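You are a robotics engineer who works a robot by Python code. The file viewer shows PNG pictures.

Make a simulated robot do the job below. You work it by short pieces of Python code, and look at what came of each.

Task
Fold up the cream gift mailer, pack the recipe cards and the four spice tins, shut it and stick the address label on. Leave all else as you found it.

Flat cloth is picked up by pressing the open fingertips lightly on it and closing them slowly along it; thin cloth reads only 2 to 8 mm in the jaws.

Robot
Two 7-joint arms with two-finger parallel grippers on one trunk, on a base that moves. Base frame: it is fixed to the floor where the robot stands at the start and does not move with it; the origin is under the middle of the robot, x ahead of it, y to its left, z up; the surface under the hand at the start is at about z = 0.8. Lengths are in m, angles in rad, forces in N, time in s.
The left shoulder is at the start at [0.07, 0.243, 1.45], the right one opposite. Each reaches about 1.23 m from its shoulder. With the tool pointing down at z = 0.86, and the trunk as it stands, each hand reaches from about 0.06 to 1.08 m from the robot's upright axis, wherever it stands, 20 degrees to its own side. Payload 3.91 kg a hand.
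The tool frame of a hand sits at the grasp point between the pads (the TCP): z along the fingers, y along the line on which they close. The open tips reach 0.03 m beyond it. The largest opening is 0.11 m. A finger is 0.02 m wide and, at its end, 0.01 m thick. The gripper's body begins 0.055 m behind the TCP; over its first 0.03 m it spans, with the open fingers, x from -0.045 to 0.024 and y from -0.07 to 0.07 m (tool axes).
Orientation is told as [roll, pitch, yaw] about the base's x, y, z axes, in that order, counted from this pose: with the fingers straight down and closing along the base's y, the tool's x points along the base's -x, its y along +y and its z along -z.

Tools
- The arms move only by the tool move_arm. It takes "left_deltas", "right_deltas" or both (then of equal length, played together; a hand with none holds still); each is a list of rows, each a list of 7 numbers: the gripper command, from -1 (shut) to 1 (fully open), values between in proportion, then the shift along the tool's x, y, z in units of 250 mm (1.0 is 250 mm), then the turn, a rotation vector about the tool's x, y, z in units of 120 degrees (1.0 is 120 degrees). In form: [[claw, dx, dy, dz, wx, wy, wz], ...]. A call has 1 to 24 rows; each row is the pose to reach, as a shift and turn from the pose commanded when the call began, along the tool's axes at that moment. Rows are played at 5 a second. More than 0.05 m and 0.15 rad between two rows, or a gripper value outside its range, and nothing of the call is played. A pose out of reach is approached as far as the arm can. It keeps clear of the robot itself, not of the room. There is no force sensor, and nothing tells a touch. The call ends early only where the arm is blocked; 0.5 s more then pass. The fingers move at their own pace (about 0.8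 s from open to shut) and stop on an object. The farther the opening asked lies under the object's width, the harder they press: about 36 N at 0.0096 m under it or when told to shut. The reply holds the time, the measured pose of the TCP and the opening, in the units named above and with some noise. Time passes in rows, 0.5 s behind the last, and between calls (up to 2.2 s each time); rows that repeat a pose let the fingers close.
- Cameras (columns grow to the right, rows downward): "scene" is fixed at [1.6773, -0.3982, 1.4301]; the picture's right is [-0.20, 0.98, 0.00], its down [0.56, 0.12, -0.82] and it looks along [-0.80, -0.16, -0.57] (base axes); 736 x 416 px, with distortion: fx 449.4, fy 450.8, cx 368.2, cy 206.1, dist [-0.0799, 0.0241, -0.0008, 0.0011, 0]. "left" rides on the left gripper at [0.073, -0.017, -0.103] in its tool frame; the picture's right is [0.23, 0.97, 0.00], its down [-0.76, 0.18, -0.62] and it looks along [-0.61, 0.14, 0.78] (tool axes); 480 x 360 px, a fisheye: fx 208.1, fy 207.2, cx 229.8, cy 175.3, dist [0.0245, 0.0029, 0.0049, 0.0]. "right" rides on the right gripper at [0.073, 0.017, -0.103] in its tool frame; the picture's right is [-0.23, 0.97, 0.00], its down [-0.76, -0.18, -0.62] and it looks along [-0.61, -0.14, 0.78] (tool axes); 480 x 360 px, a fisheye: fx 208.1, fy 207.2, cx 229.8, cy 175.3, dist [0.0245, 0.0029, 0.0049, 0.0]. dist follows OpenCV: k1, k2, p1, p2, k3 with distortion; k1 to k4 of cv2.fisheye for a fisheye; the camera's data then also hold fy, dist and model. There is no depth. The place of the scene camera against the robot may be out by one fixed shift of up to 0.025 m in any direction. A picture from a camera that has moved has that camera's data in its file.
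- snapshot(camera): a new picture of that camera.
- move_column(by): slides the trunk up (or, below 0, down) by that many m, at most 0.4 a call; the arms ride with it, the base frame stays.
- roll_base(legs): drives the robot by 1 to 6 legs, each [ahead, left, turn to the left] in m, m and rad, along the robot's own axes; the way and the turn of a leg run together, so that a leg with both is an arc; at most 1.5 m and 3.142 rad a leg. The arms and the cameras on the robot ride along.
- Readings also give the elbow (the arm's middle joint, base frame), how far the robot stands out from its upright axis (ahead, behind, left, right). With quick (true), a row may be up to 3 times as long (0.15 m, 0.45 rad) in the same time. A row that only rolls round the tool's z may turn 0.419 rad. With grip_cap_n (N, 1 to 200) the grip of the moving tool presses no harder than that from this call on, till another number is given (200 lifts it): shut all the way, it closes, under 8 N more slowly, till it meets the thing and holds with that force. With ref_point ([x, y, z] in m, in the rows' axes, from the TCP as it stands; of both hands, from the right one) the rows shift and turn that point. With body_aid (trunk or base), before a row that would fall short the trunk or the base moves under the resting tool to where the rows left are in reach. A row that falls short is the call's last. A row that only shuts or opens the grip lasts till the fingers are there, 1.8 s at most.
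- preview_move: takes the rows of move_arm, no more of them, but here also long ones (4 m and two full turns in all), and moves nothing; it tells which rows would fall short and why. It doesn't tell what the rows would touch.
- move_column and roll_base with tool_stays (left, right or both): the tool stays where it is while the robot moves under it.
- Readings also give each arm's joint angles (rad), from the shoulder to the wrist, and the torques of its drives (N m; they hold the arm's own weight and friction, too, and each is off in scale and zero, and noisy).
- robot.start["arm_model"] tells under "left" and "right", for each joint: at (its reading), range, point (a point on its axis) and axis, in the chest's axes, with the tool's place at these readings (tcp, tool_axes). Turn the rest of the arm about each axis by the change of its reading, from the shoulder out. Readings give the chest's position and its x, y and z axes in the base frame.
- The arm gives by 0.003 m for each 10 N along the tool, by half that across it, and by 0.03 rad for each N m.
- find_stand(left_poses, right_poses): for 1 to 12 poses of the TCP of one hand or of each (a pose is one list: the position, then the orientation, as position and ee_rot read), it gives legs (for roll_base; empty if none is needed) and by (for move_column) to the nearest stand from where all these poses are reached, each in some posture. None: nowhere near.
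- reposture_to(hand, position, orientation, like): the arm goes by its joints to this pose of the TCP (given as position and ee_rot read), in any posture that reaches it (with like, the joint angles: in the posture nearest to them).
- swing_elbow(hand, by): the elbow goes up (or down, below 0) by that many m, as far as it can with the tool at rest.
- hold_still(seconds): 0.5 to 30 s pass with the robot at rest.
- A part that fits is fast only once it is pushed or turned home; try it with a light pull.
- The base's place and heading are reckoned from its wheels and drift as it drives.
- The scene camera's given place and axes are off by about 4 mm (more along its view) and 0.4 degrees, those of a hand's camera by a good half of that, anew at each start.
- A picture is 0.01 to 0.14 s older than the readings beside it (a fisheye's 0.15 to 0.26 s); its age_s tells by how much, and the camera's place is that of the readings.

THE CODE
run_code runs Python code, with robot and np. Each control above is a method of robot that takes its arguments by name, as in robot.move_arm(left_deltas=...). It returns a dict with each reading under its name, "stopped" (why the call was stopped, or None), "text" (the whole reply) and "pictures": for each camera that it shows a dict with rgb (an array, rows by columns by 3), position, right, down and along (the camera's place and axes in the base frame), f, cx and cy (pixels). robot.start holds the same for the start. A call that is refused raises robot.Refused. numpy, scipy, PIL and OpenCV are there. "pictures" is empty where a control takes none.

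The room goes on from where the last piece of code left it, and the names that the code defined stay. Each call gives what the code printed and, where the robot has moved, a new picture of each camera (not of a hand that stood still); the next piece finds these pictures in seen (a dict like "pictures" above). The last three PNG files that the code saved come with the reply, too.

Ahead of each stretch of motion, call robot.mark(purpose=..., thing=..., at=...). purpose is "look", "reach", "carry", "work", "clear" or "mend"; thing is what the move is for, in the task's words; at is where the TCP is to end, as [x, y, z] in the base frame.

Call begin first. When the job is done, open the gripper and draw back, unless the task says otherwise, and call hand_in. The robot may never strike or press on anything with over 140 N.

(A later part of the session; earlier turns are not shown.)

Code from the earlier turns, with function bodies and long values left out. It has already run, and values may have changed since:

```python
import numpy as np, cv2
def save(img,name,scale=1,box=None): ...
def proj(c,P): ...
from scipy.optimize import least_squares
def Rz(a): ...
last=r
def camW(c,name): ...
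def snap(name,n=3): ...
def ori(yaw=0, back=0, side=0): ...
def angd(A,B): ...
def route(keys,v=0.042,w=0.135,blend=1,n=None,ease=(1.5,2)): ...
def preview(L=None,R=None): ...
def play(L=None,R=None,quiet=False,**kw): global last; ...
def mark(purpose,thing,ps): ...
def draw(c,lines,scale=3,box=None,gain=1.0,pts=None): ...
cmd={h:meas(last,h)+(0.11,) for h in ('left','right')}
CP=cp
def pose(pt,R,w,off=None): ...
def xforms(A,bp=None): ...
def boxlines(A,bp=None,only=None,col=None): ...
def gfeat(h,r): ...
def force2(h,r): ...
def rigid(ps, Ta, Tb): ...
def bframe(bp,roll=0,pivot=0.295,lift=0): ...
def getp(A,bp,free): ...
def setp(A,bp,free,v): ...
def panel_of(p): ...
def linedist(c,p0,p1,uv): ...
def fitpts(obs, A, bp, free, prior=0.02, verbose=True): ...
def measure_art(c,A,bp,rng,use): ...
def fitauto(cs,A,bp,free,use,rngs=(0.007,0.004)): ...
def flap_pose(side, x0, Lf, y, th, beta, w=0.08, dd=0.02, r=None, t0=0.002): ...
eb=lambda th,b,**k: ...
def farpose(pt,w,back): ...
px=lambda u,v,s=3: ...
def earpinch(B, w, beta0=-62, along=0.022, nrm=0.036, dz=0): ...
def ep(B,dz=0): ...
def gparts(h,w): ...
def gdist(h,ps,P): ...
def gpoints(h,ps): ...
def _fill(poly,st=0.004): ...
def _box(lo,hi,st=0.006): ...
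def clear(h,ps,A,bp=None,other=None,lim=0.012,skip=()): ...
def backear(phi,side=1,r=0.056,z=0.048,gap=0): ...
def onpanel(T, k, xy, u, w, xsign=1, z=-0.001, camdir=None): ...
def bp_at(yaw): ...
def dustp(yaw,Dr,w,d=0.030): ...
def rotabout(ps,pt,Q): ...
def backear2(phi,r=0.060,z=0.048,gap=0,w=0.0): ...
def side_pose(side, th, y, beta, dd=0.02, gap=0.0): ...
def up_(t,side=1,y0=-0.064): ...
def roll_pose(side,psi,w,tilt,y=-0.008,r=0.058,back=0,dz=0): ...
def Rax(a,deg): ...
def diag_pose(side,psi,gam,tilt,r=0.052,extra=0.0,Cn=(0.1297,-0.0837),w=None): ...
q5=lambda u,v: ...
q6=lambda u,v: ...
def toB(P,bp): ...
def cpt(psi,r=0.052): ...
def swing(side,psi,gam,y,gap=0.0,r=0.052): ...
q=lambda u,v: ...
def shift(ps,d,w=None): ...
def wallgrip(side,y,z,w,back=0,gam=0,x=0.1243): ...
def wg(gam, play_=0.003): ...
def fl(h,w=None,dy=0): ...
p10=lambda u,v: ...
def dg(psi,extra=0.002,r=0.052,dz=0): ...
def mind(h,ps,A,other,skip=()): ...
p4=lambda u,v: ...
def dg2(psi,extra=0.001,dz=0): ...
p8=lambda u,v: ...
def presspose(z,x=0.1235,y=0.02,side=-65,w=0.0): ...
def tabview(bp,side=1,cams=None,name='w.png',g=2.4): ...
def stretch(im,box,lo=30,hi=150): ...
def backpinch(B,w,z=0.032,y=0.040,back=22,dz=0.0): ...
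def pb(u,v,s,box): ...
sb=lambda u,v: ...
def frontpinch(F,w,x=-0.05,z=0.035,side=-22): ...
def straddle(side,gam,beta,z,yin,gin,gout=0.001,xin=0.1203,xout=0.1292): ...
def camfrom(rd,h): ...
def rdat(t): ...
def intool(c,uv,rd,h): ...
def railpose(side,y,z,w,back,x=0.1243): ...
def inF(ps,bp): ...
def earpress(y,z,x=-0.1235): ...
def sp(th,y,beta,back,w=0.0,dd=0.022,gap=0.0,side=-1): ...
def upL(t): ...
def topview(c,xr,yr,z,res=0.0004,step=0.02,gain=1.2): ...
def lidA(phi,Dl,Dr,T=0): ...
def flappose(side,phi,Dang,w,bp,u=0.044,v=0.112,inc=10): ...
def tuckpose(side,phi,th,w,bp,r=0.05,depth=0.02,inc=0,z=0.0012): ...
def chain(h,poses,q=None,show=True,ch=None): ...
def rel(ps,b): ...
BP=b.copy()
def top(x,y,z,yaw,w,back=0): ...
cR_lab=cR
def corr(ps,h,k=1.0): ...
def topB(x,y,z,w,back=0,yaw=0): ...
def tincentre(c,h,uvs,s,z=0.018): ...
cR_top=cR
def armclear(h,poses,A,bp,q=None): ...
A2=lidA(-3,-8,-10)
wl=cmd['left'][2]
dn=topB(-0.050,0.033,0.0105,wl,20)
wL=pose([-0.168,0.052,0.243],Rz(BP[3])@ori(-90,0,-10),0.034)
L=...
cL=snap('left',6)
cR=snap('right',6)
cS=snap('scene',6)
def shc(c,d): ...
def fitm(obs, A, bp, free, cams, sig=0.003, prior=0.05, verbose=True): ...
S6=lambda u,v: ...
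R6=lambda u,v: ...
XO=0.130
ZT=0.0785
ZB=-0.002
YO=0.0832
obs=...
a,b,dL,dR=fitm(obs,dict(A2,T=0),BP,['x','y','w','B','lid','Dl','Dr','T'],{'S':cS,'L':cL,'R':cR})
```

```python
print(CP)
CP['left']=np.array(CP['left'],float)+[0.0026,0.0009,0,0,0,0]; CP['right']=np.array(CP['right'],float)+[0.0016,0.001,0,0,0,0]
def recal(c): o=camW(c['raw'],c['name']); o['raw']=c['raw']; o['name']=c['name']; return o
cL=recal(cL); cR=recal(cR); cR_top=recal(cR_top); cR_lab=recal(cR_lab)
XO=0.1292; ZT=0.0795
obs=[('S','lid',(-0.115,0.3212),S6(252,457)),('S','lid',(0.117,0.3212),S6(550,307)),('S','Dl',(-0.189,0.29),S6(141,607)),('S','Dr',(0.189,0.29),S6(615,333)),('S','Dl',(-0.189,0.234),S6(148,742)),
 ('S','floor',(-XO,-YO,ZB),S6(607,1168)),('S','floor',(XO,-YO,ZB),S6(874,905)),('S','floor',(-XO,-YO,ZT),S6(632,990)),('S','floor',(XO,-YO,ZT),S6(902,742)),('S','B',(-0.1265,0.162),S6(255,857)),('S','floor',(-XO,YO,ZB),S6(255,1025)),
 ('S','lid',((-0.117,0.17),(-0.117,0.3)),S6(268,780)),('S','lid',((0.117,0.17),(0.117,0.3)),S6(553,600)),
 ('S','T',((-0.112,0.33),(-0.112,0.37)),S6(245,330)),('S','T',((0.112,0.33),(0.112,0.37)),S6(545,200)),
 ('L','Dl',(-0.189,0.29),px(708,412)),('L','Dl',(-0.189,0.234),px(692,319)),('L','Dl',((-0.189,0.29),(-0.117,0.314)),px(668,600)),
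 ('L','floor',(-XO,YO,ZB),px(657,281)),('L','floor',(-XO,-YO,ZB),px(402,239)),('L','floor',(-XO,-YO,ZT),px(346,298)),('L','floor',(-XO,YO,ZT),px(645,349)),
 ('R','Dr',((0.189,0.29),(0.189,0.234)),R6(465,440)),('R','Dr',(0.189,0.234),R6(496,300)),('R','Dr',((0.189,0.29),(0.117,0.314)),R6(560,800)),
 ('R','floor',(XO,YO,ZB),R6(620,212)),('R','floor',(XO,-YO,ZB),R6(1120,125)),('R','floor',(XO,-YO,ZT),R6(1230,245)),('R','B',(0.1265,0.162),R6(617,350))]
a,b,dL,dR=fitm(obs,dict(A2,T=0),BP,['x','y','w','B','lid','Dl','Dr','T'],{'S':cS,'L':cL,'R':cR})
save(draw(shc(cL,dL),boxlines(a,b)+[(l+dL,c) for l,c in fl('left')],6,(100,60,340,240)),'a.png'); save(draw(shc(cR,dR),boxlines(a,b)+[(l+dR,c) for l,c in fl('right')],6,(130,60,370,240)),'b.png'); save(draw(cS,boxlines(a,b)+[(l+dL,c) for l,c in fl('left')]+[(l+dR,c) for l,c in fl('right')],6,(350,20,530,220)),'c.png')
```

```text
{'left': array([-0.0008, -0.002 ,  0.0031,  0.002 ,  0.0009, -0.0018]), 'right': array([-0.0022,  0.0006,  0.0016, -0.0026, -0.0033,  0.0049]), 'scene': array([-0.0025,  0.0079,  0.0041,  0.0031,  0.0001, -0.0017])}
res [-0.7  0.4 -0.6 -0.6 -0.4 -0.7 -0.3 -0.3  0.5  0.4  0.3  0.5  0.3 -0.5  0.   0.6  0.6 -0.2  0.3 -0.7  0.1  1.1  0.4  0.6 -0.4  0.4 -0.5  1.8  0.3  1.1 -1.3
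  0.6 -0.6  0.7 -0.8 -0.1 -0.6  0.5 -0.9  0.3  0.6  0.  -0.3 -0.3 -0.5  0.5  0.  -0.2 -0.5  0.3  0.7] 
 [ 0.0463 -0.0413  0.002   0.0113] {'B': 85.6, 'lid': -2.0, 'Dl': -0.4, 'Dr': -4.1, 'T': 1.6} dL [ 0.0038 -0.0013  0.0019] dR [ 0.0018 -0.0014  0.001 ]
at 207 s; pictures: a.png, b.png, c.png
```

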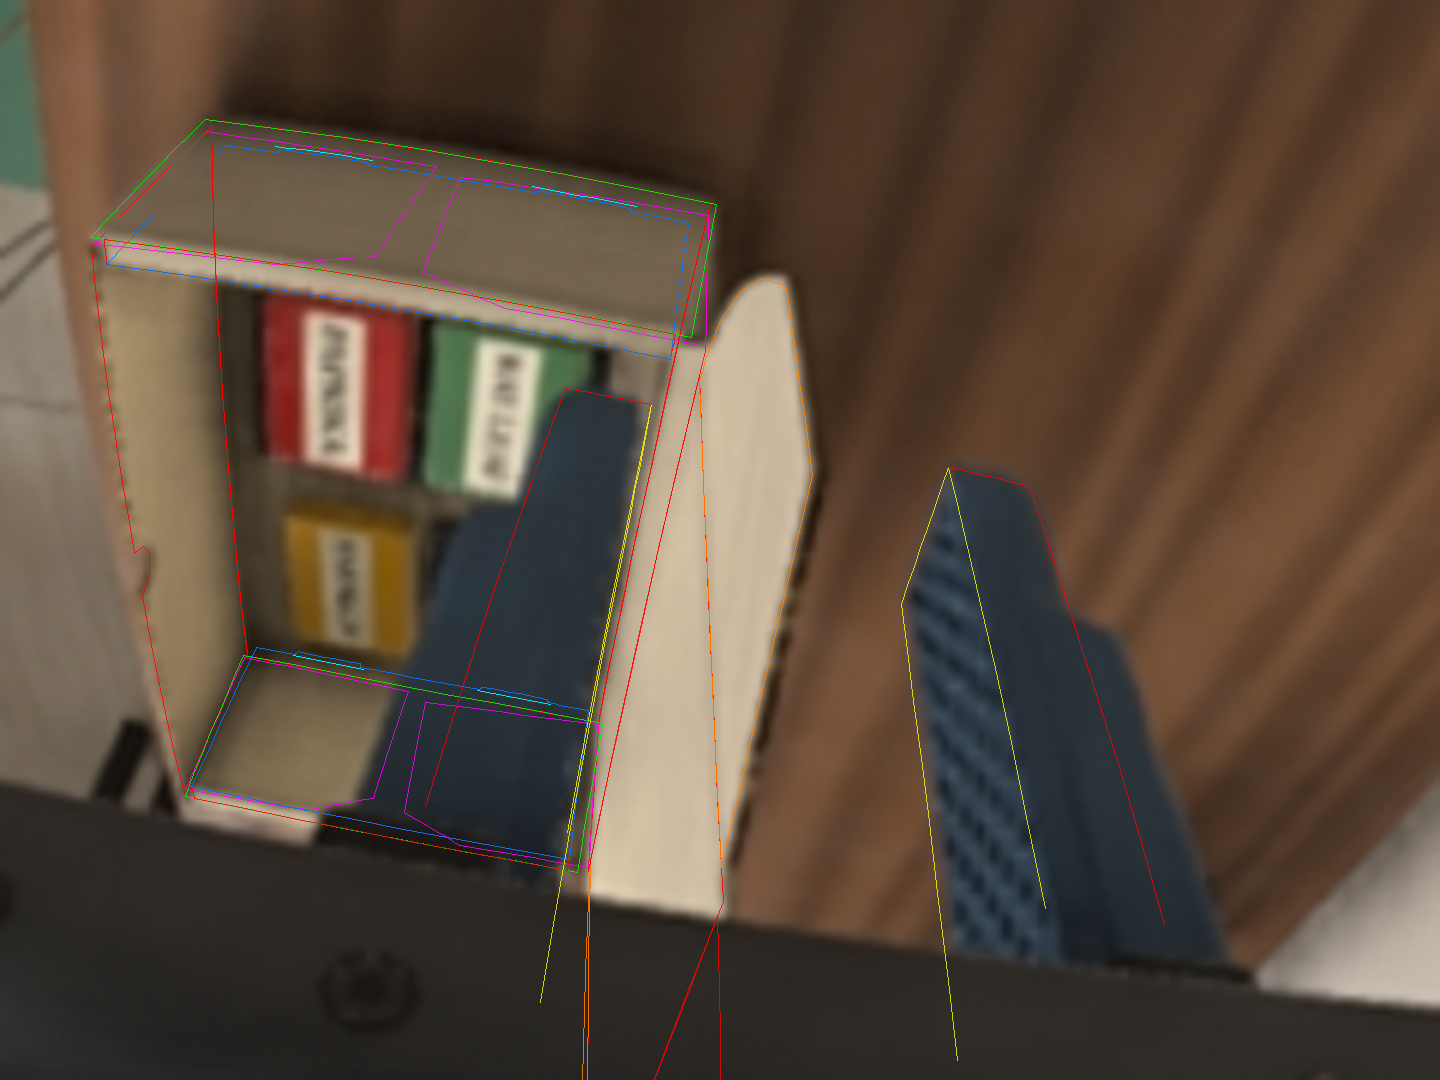

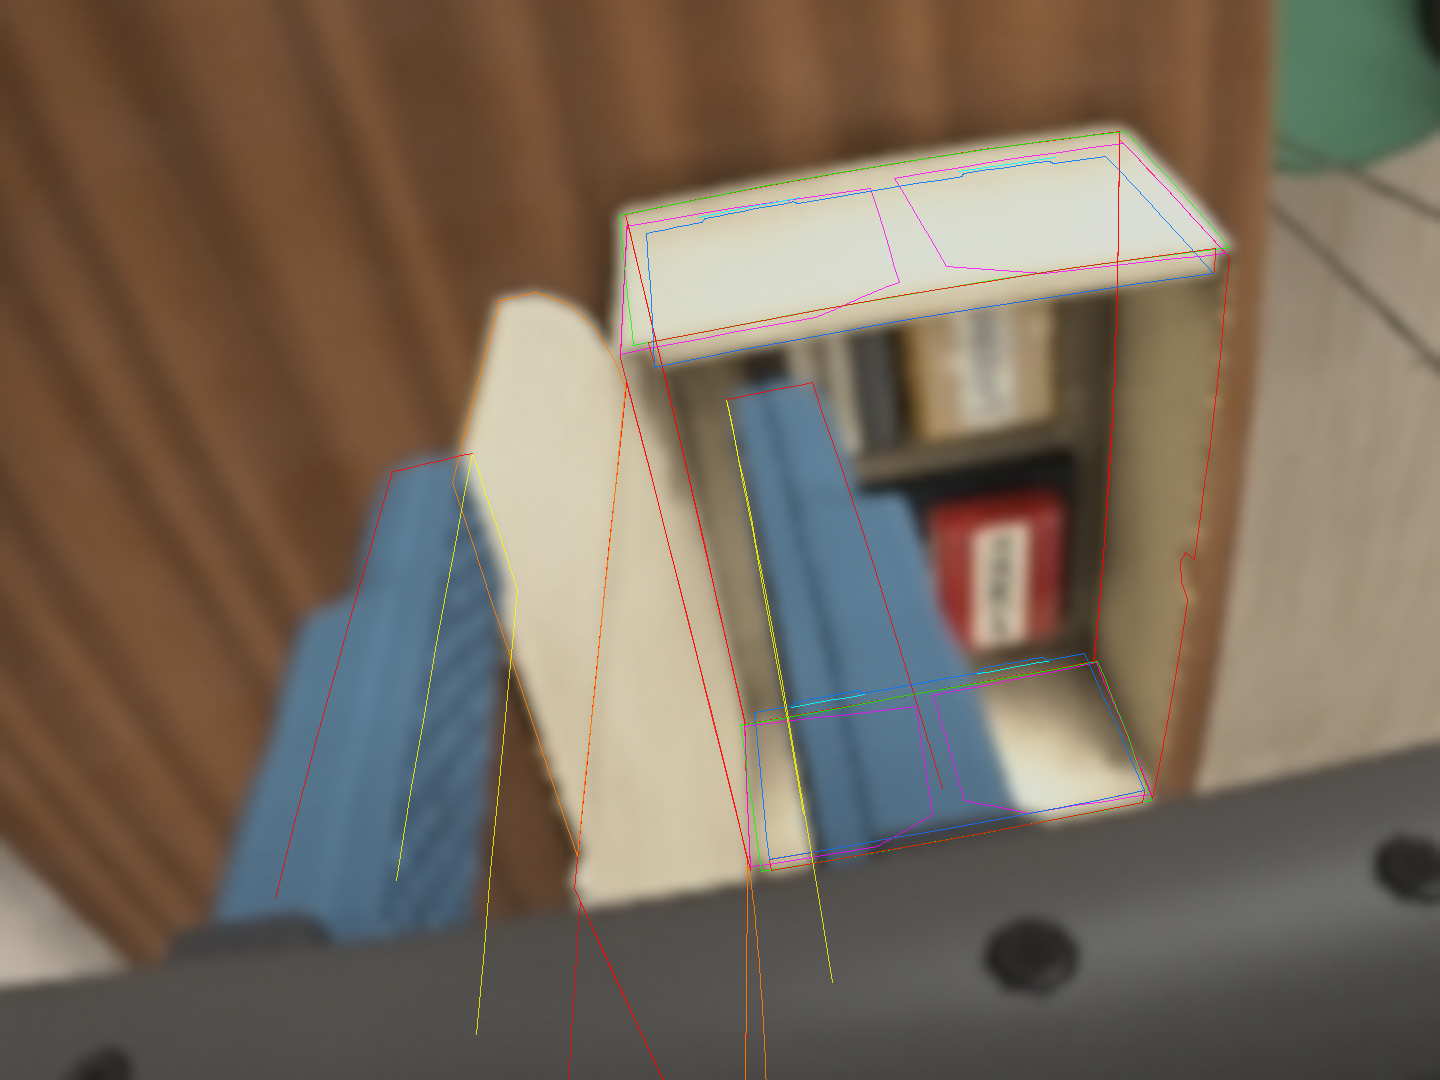

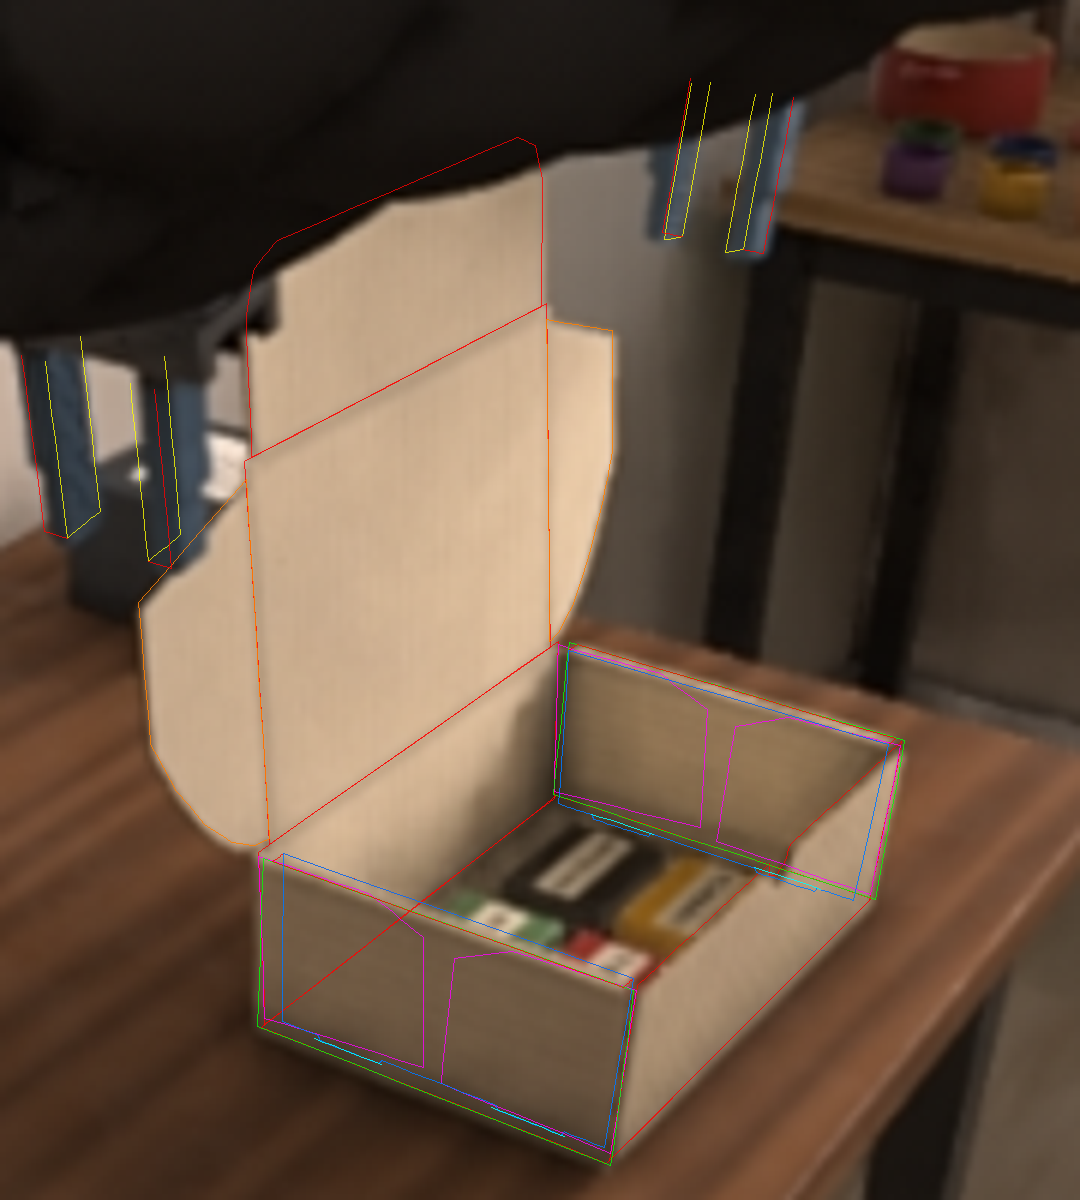

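```python
BP=b.copy(); As=dict(a); phi0=a['lid']+a['B']-90; Dl0,Dr0=a['Dl'],a['Dr']
OFF={-1:-dL+[0,0.0003,0.001],1:-dR+[0.0015,0.0003,-0.003]}
def FP(side,phi,Dang,w,**k): return shift(flappose(side,phi,Dang,w,BP,**dict(dict(u=0.046,v=0.112,inc=10),**k)),OFF[side])
out={}
for h,s,d0 in (('left',-1,Dl0),('right',1,Dr0)):
    g=FP(s,phi0,d0,0.022); up=shift(g,-0.036*g[1][:,2],0.034)
    out[h]=route([cmd[h],up,g],n=5,blend=0.5)+[shift(g,[0,0,0],0.008),shift(g,[0,0,0],0.0)]
    print([clear(h,p,As,BP) for p in out[h]])
    seq=[(np.interp(d,[0,97],[phi0,0]),d) for d in (15,30,45,60,75,90,97)]+[(p,97) for p in (15,30,45)]+[(58,93)]
    print([clear(h,flappose(s,p,d,0,BP,u=0.046),lidA(p,d,d,2),BP,other=flappose(-s,p,d,0,BP,u=0.046),lim=0.016,skip=('Dl','Dr')) for p,d in seq])
mark('reach','cream gift mailer: dust flaps',out['left'][-1]); play(out['left'],out['right'])
cL=snap('left',3); cR=snap('right',3); cS=snap('scene',3)
save(draw(shc(cL,dL),boxlines(As,BP),3),'a.png'); save(draw(shc(cR,dR),boxlines(As,BP),3),'b.png'); save(draw(cS,boxlines(As,BP),5,(350,20,530,220)),'c.png')
```

```text
[[], [], [], ['Dl/tip- 11'], ['Dl/tip- 10'], ['Dl/tip- 3'], ['Dl/tip- -1']]
[[], [], [], [], ['T/mot 16'], ['T/mot 15'], ['T/mot 12'], ['T/mot 12'], ['T/mot 12'], ['T/mot 12'], ['T/mot 14', 'eFl/tip+ 15', 'Sl/tip+ 11', 'tl/tip+ 11', 'Il/tip+ 11']]
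[[], [], [], ['Dr/tip+ 11'], ['Dr/tip+ 10'], ['Dr/tip+ 3'], ['Dr/tip+ -1']]
[[], [], [], [], ['T/mot 16'], ['T/mot 15'], ['T/mot 12'], ['T/mot 12'], ['T/mot 12'], ['T/mot 12'], ['T/mot 14', 'eFr/tip- 15', 'Sr/tip- 11', 'tr/tip- 11', 'Ir/tip- 11']]
left tip [-0.1229  0.0584  0.1907] err mm [-1.1 -0.5 -2. ] rot [0.2 0.2 0.3] w 0.0019 elb [-0.58 -0.17  0.5 ] 
   q [1.185, 0.862, -1.576, 1.997, 1.382, -1.297, -0.469] tq [50.73, 1.75, 22.76, 13.58, 0.62, -0.69, -0.31]
right tip [0.2061 0.0664 0.1919] err mm [-1.7  0.8  2.7] rot [ 0.3 -0.4  0.2] w 0.002 elb [ 0.68 -0.1   0.58] 
   q [1.405, 0.874, -1.85, 2.014, 1.464, -1.138, -0.468] tq [40.59, 3.34, 15.22, 4.37, 0.26, 0.21, 0.14]
t 209.4 stopped None chest [ 0.063 -0.557  0.649] {"left joints allow a turn about the tool's z of": [2.443, -3.491], "right joints allow a turn about the tool's z of": [3.491, -2.443]}
at 209 s; pictures: scene, right, left, a.png, b.png, c.png
```

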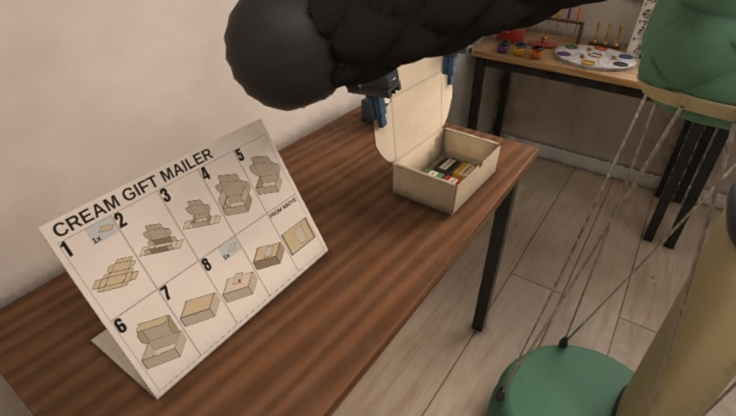

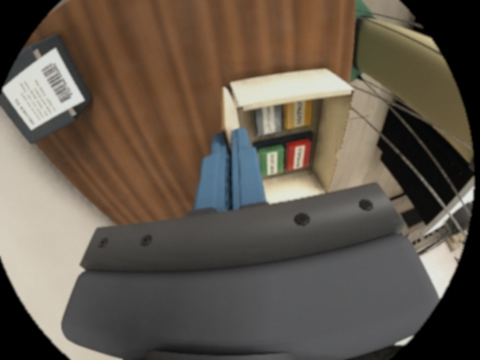

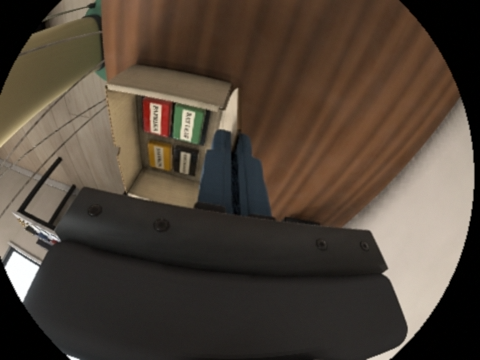

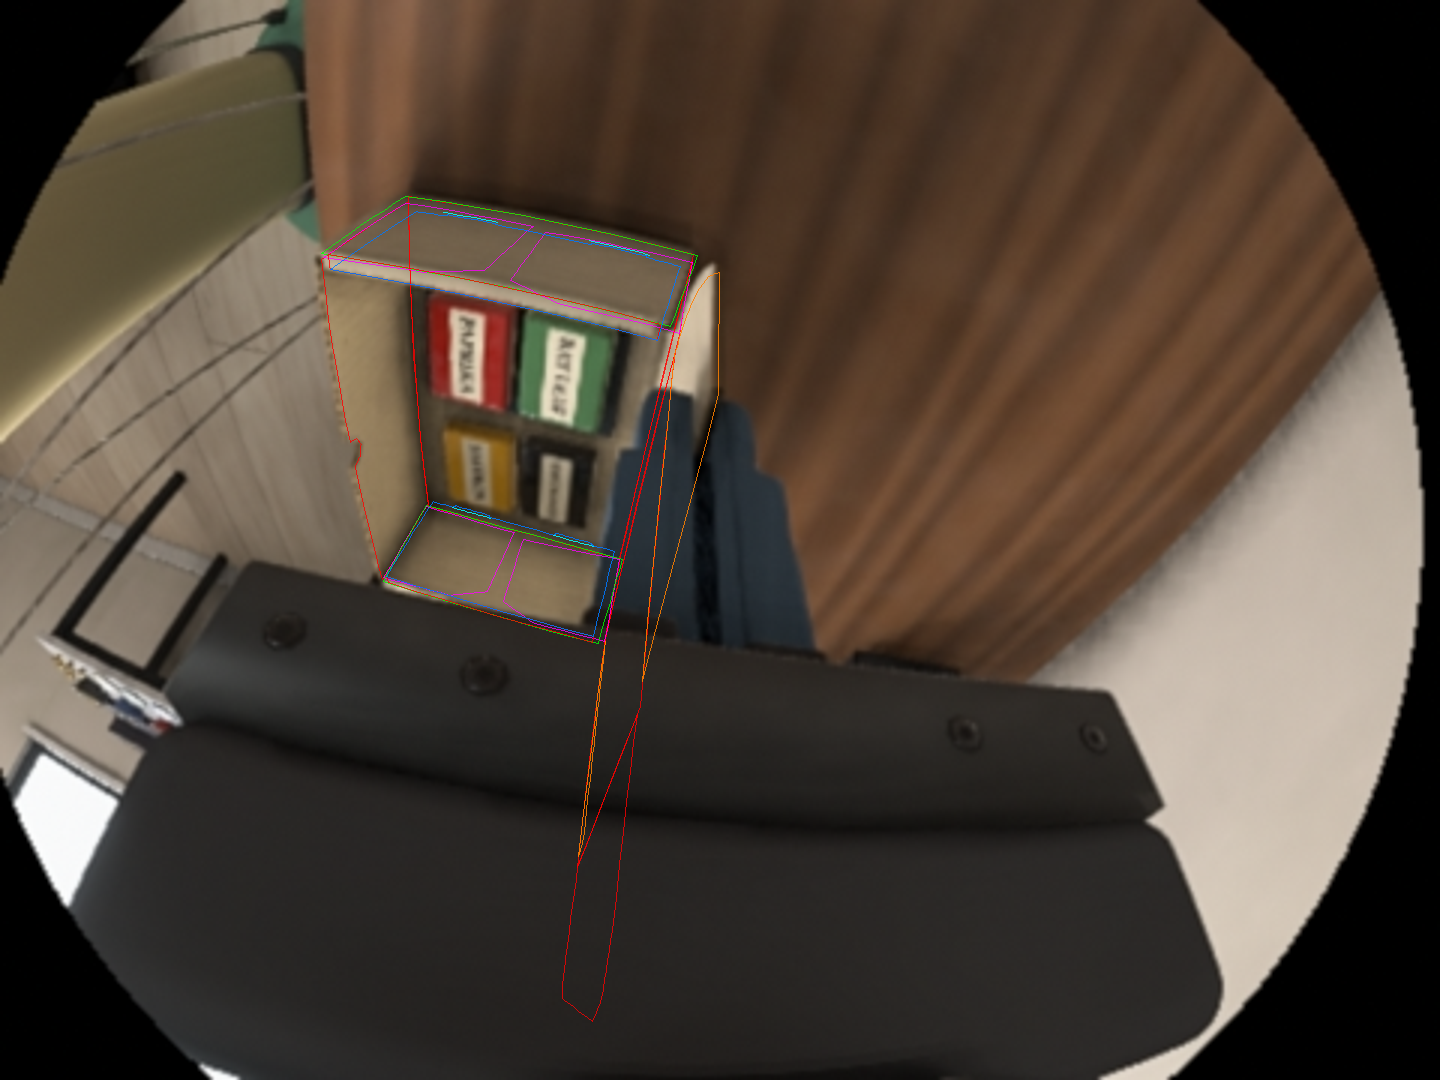

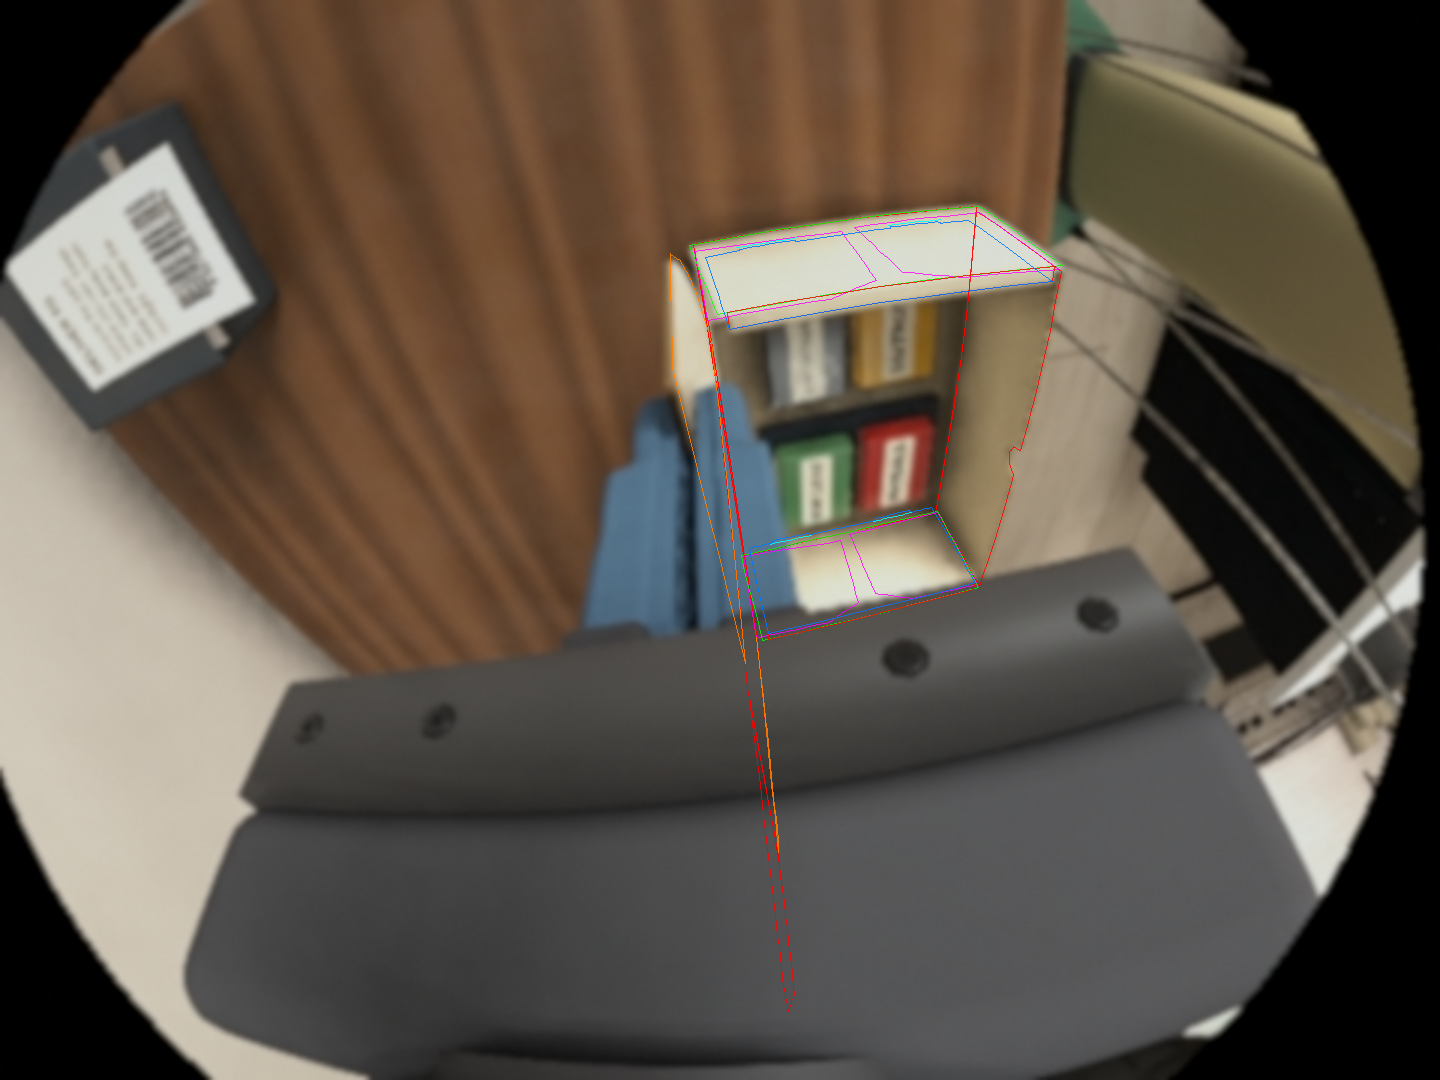

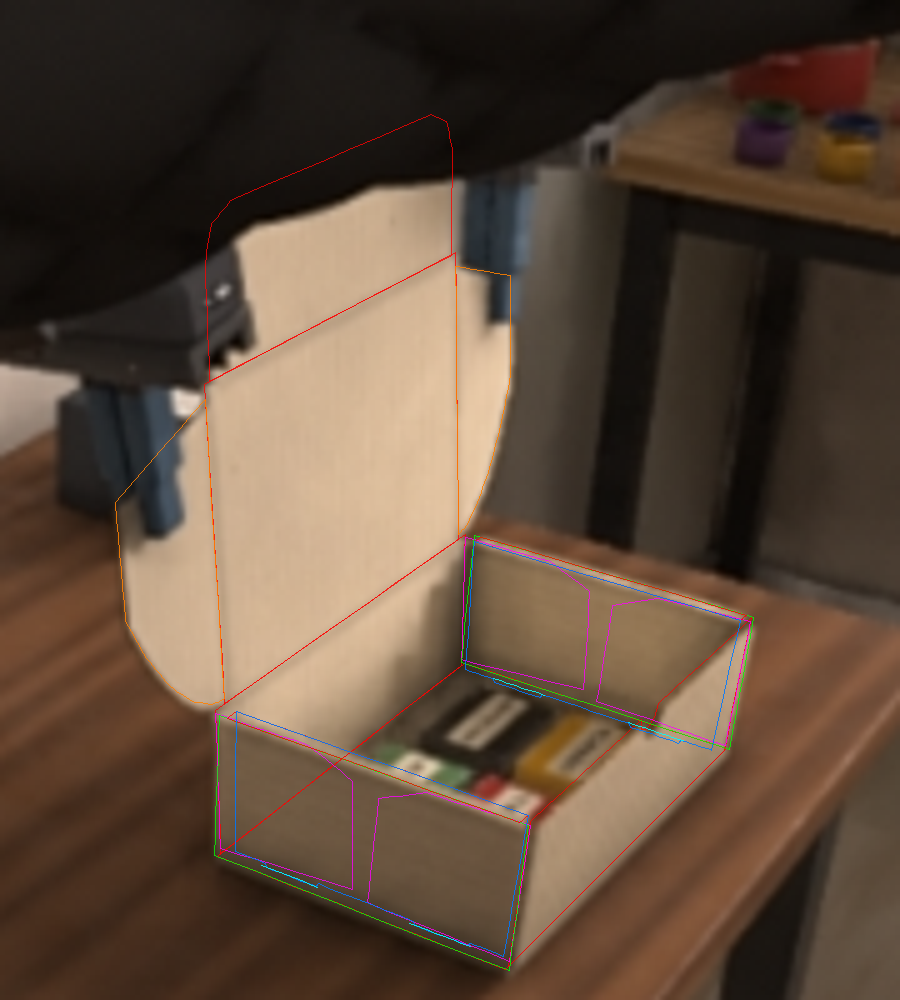

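```python
cR_top2=cR
n=14; t=np.linspace(0,1,n+1)[1:]
def easef(n,e0=1.5,e1=2):
    t=np.linspace(0,n,n*20+1); sp=np.minimum(1,np.minimum((t+1e-6)/e0,(n-t+1e-6)/e1)); s=np.r_[0,np.cumsum((sp[1:]+sp[:-1])/2)]; return (s/s[-1])[20::20]
S=easef(14)
L=[FP(-1,phi0+(-1-phi0)*s,Dl0+(97-Dl0)*s,0.0) for s in S]; R=[FP(1,phi0+(-1-phi0)*s,Dr0+(97-Dr0)*s,0.0) for s in S]
print(max(angd(a[1],b[1]) for a,b in zip(R[:-1],R[1:]))); preview(L,R)
mark('work','cream gift mailer: fold dust flaps',L[-1]); play(L,R)
print(force2('left',last),force2('right',last))
A2=lidA(-1,97,97,2)
cL=snap('left',3); cR=snap('right',3); cS=snap('scene',3)
save(draw(shc(cL,dL),boxlines(A2,BP),3),'a.png'); save(draw(shc(cR,dR),boxlines(A2,BP),3),'b.png'); save(draw(cS,boxlines(A2,BP),5,(350,20,530,220)),'c.png')
```

```text
0.14419811400344115
every row is in reach
left tip [-0.0689  0.0028  0.1929] err mm [ 0.8 -0.1 -1.4] rot [0.1 0.2 0. ] w 0.0019 elb [-0.54 -0.18  0.43] 
   q [1.0, 0.761, -1.463, 2.201, 0.902, -1.571, 1.504] tq [48.78, 2.18, 22.47, 16.12, 0.81, -0.58, -0.24]
right tip [0.1552 0.0057 0.1938] err mm [-1.9  0.1  2.6] rot [ 0.1 -0.2  0.2] w 0.0021 elb [ 0.64 -0.09  0.51] 
   q [1.237, 0.782, -1.733, 2.222, 0.969, -1.429, 1.674] tq [36.54, 5.8, 12.47, 7.27, -0.44, 0.03, 0.17]
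t 212.5 stopped None chest [ 0.062 -0.557  0.65 ] {"left joints allow a turn about the tool's z of": [4.887, -1.92], "right joints allow a turn about the tool's z of": [1.92, -5.061]}
[-0.3  0.8 -6. ] [-0.2  0.1  3.2]
at 213 s; pictures: scene, right, left, a.png, b.png, c.png
```

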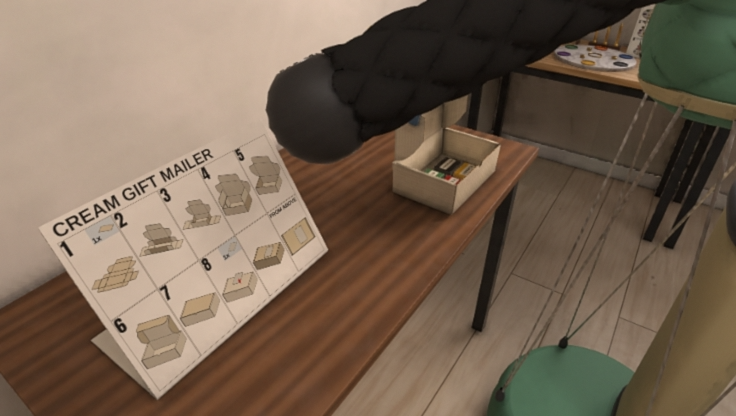

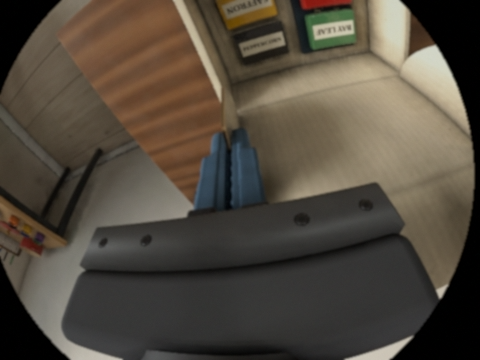

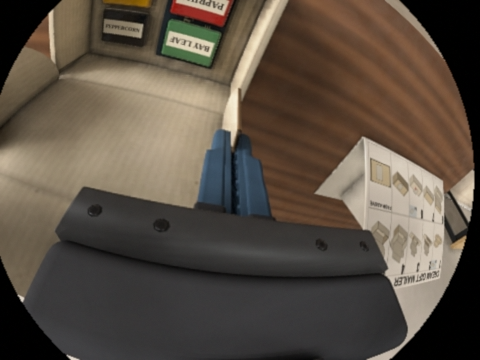

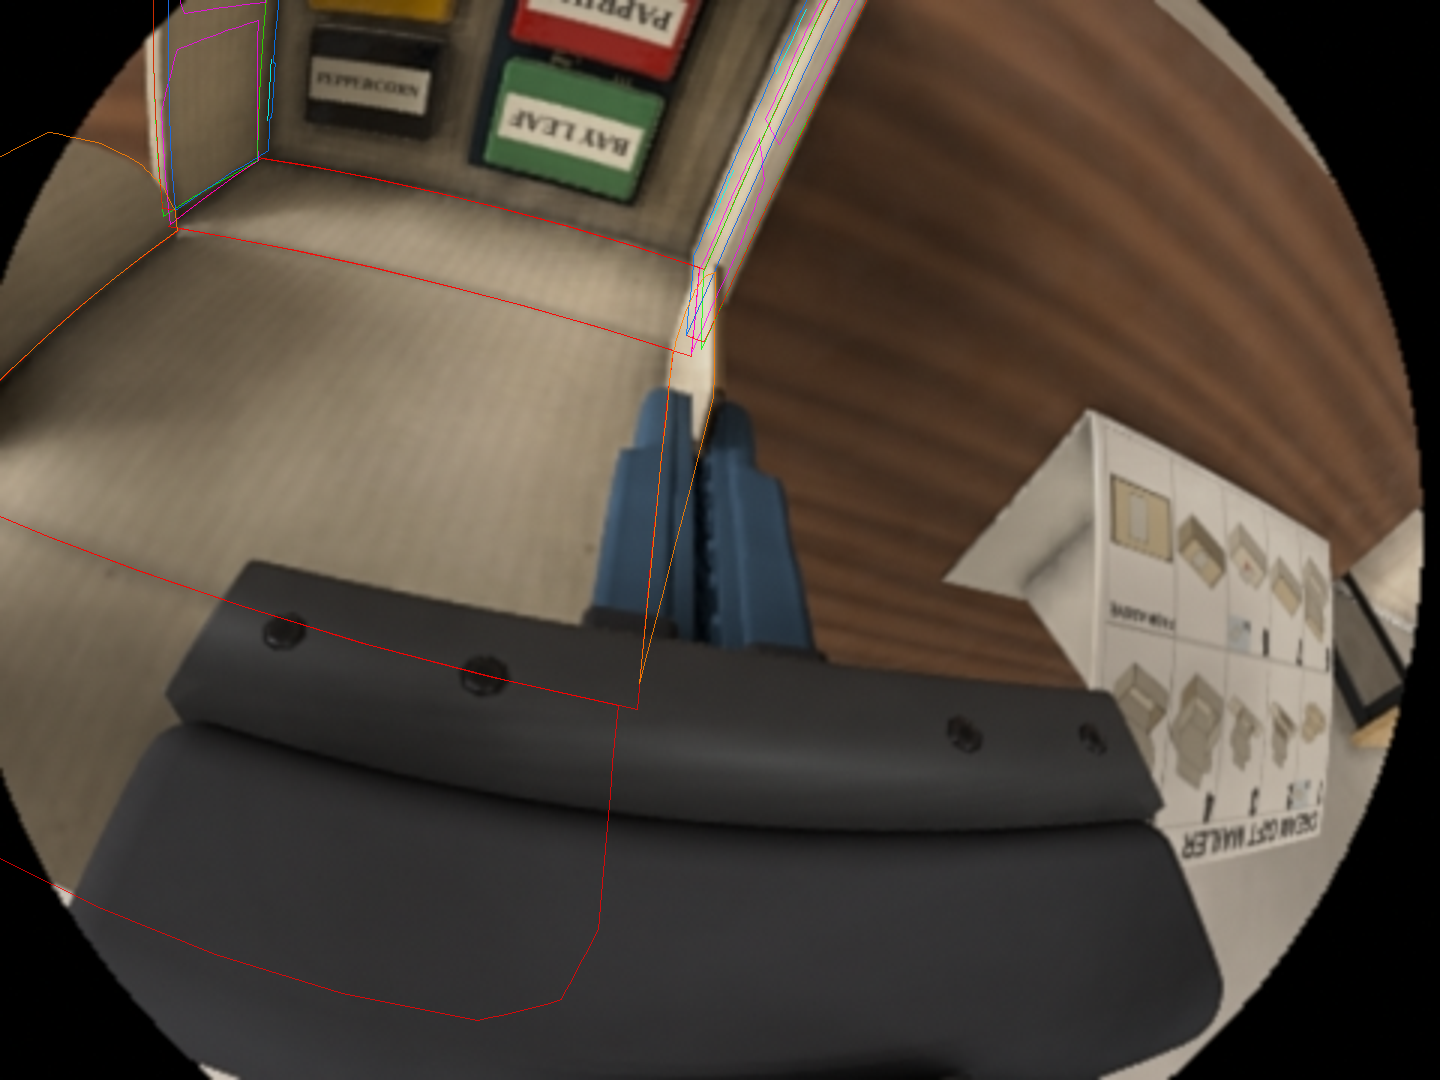

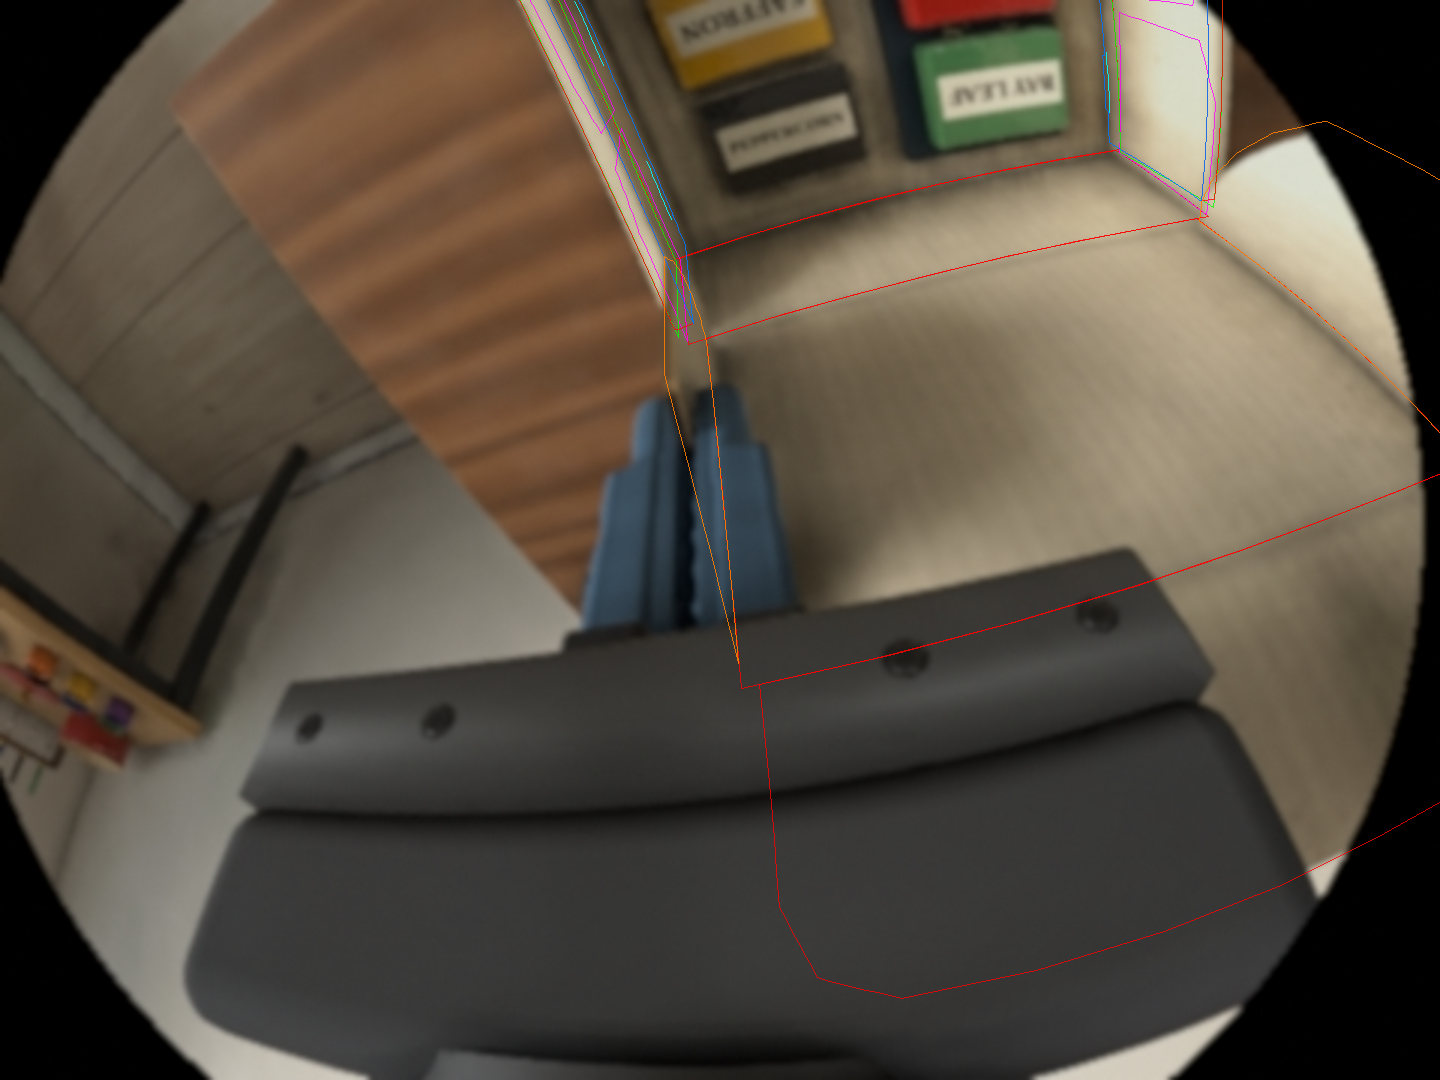

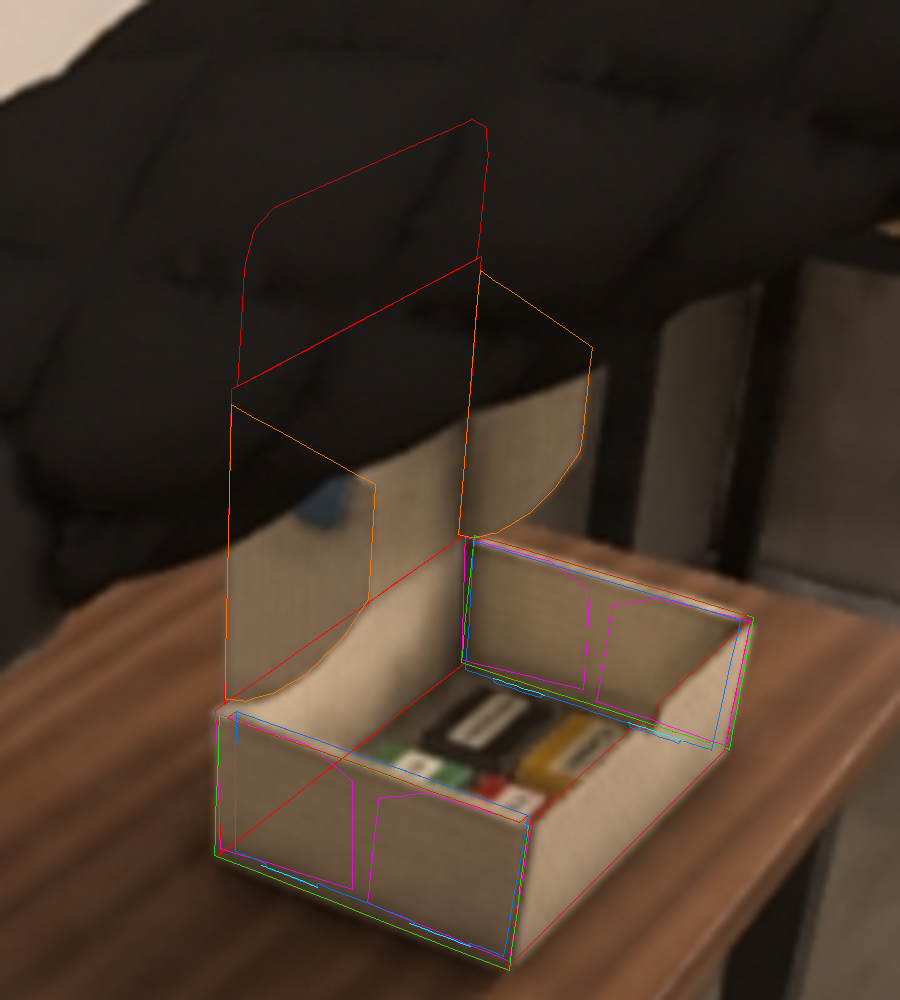

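```python
S=easef(10)
ph=[-1+59*s for s in S]
L=[FP(-1,p,np.interp(p,[46,58],[97,92.5]),0.0) for p in ph]; R=[FP(1,p,np.interp(p,[46,58],[97,92.5]),0.0) for p in ph]
print(max(angd(a[1],b[1]) for a,b in zip(R[:-1],R[1:]))); preview(L,R)
mark('work','cream gift mailer: lower the lid, dust flaps inside',L[-1]); play(L,R)
print(force2('left',last),force2('right',last))
A2=lidA(58,92,92,2)
cL=snap('left',4); cR=snap('right',4); cS=snap('scene',3)
save(draw(shc(cL,dL),boxlines(A2,BP),3),'a.png'); save(draw(shc(cR,dR),boxlines(A2,BP),3),'b.png'); save(draw(cS,boxlines(A2,BP),5,(350,40,550,240)),'c.png')
```

```text
0.12878310108297514
every row is in reach
left tip [-0.0707 -0.0746  0.1006] err mm [ 1.7 -1.8 -1.3] rot [-0.1  0.7 -0. ] w 0.0022 elb [-0.55 -0.26  0.33] 
   q [0.71, 0.77, -1.868, 2.22, -0.679, -1.576, 1.845] tq [30.56, 7.46, 12.96, 22.43, -0.07, -1.13, -0.01]
right tip [ 0.1608 -0.0719  0.1015] err mm [-0.4 -1.8  2.7] rot [ 0.  -0.6  0.6] w 0.0014 elb [ 0.62 -0.15  0.36] 
   q [0.881, 0.709, -2.077, 2.227, -0.597, -1.731, 1.99] tq [28.39, 12.04, 7.39, 12.45, -0.97, -0.87, 0.19]
t 215.0 stopped None chest [ 0.063 -0.561  0.649] {"left joints allow a turn about the tool's z of": [5.411, -2.443], "right joints allow a turn about the tool's z of": [2.269, -5.411]}
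[ 1.5 -2.1  1.5] [-3.2 -1.5 -0.9]
at 215 s; pictures: scene, right, left, a.png, b.png, c.png
```

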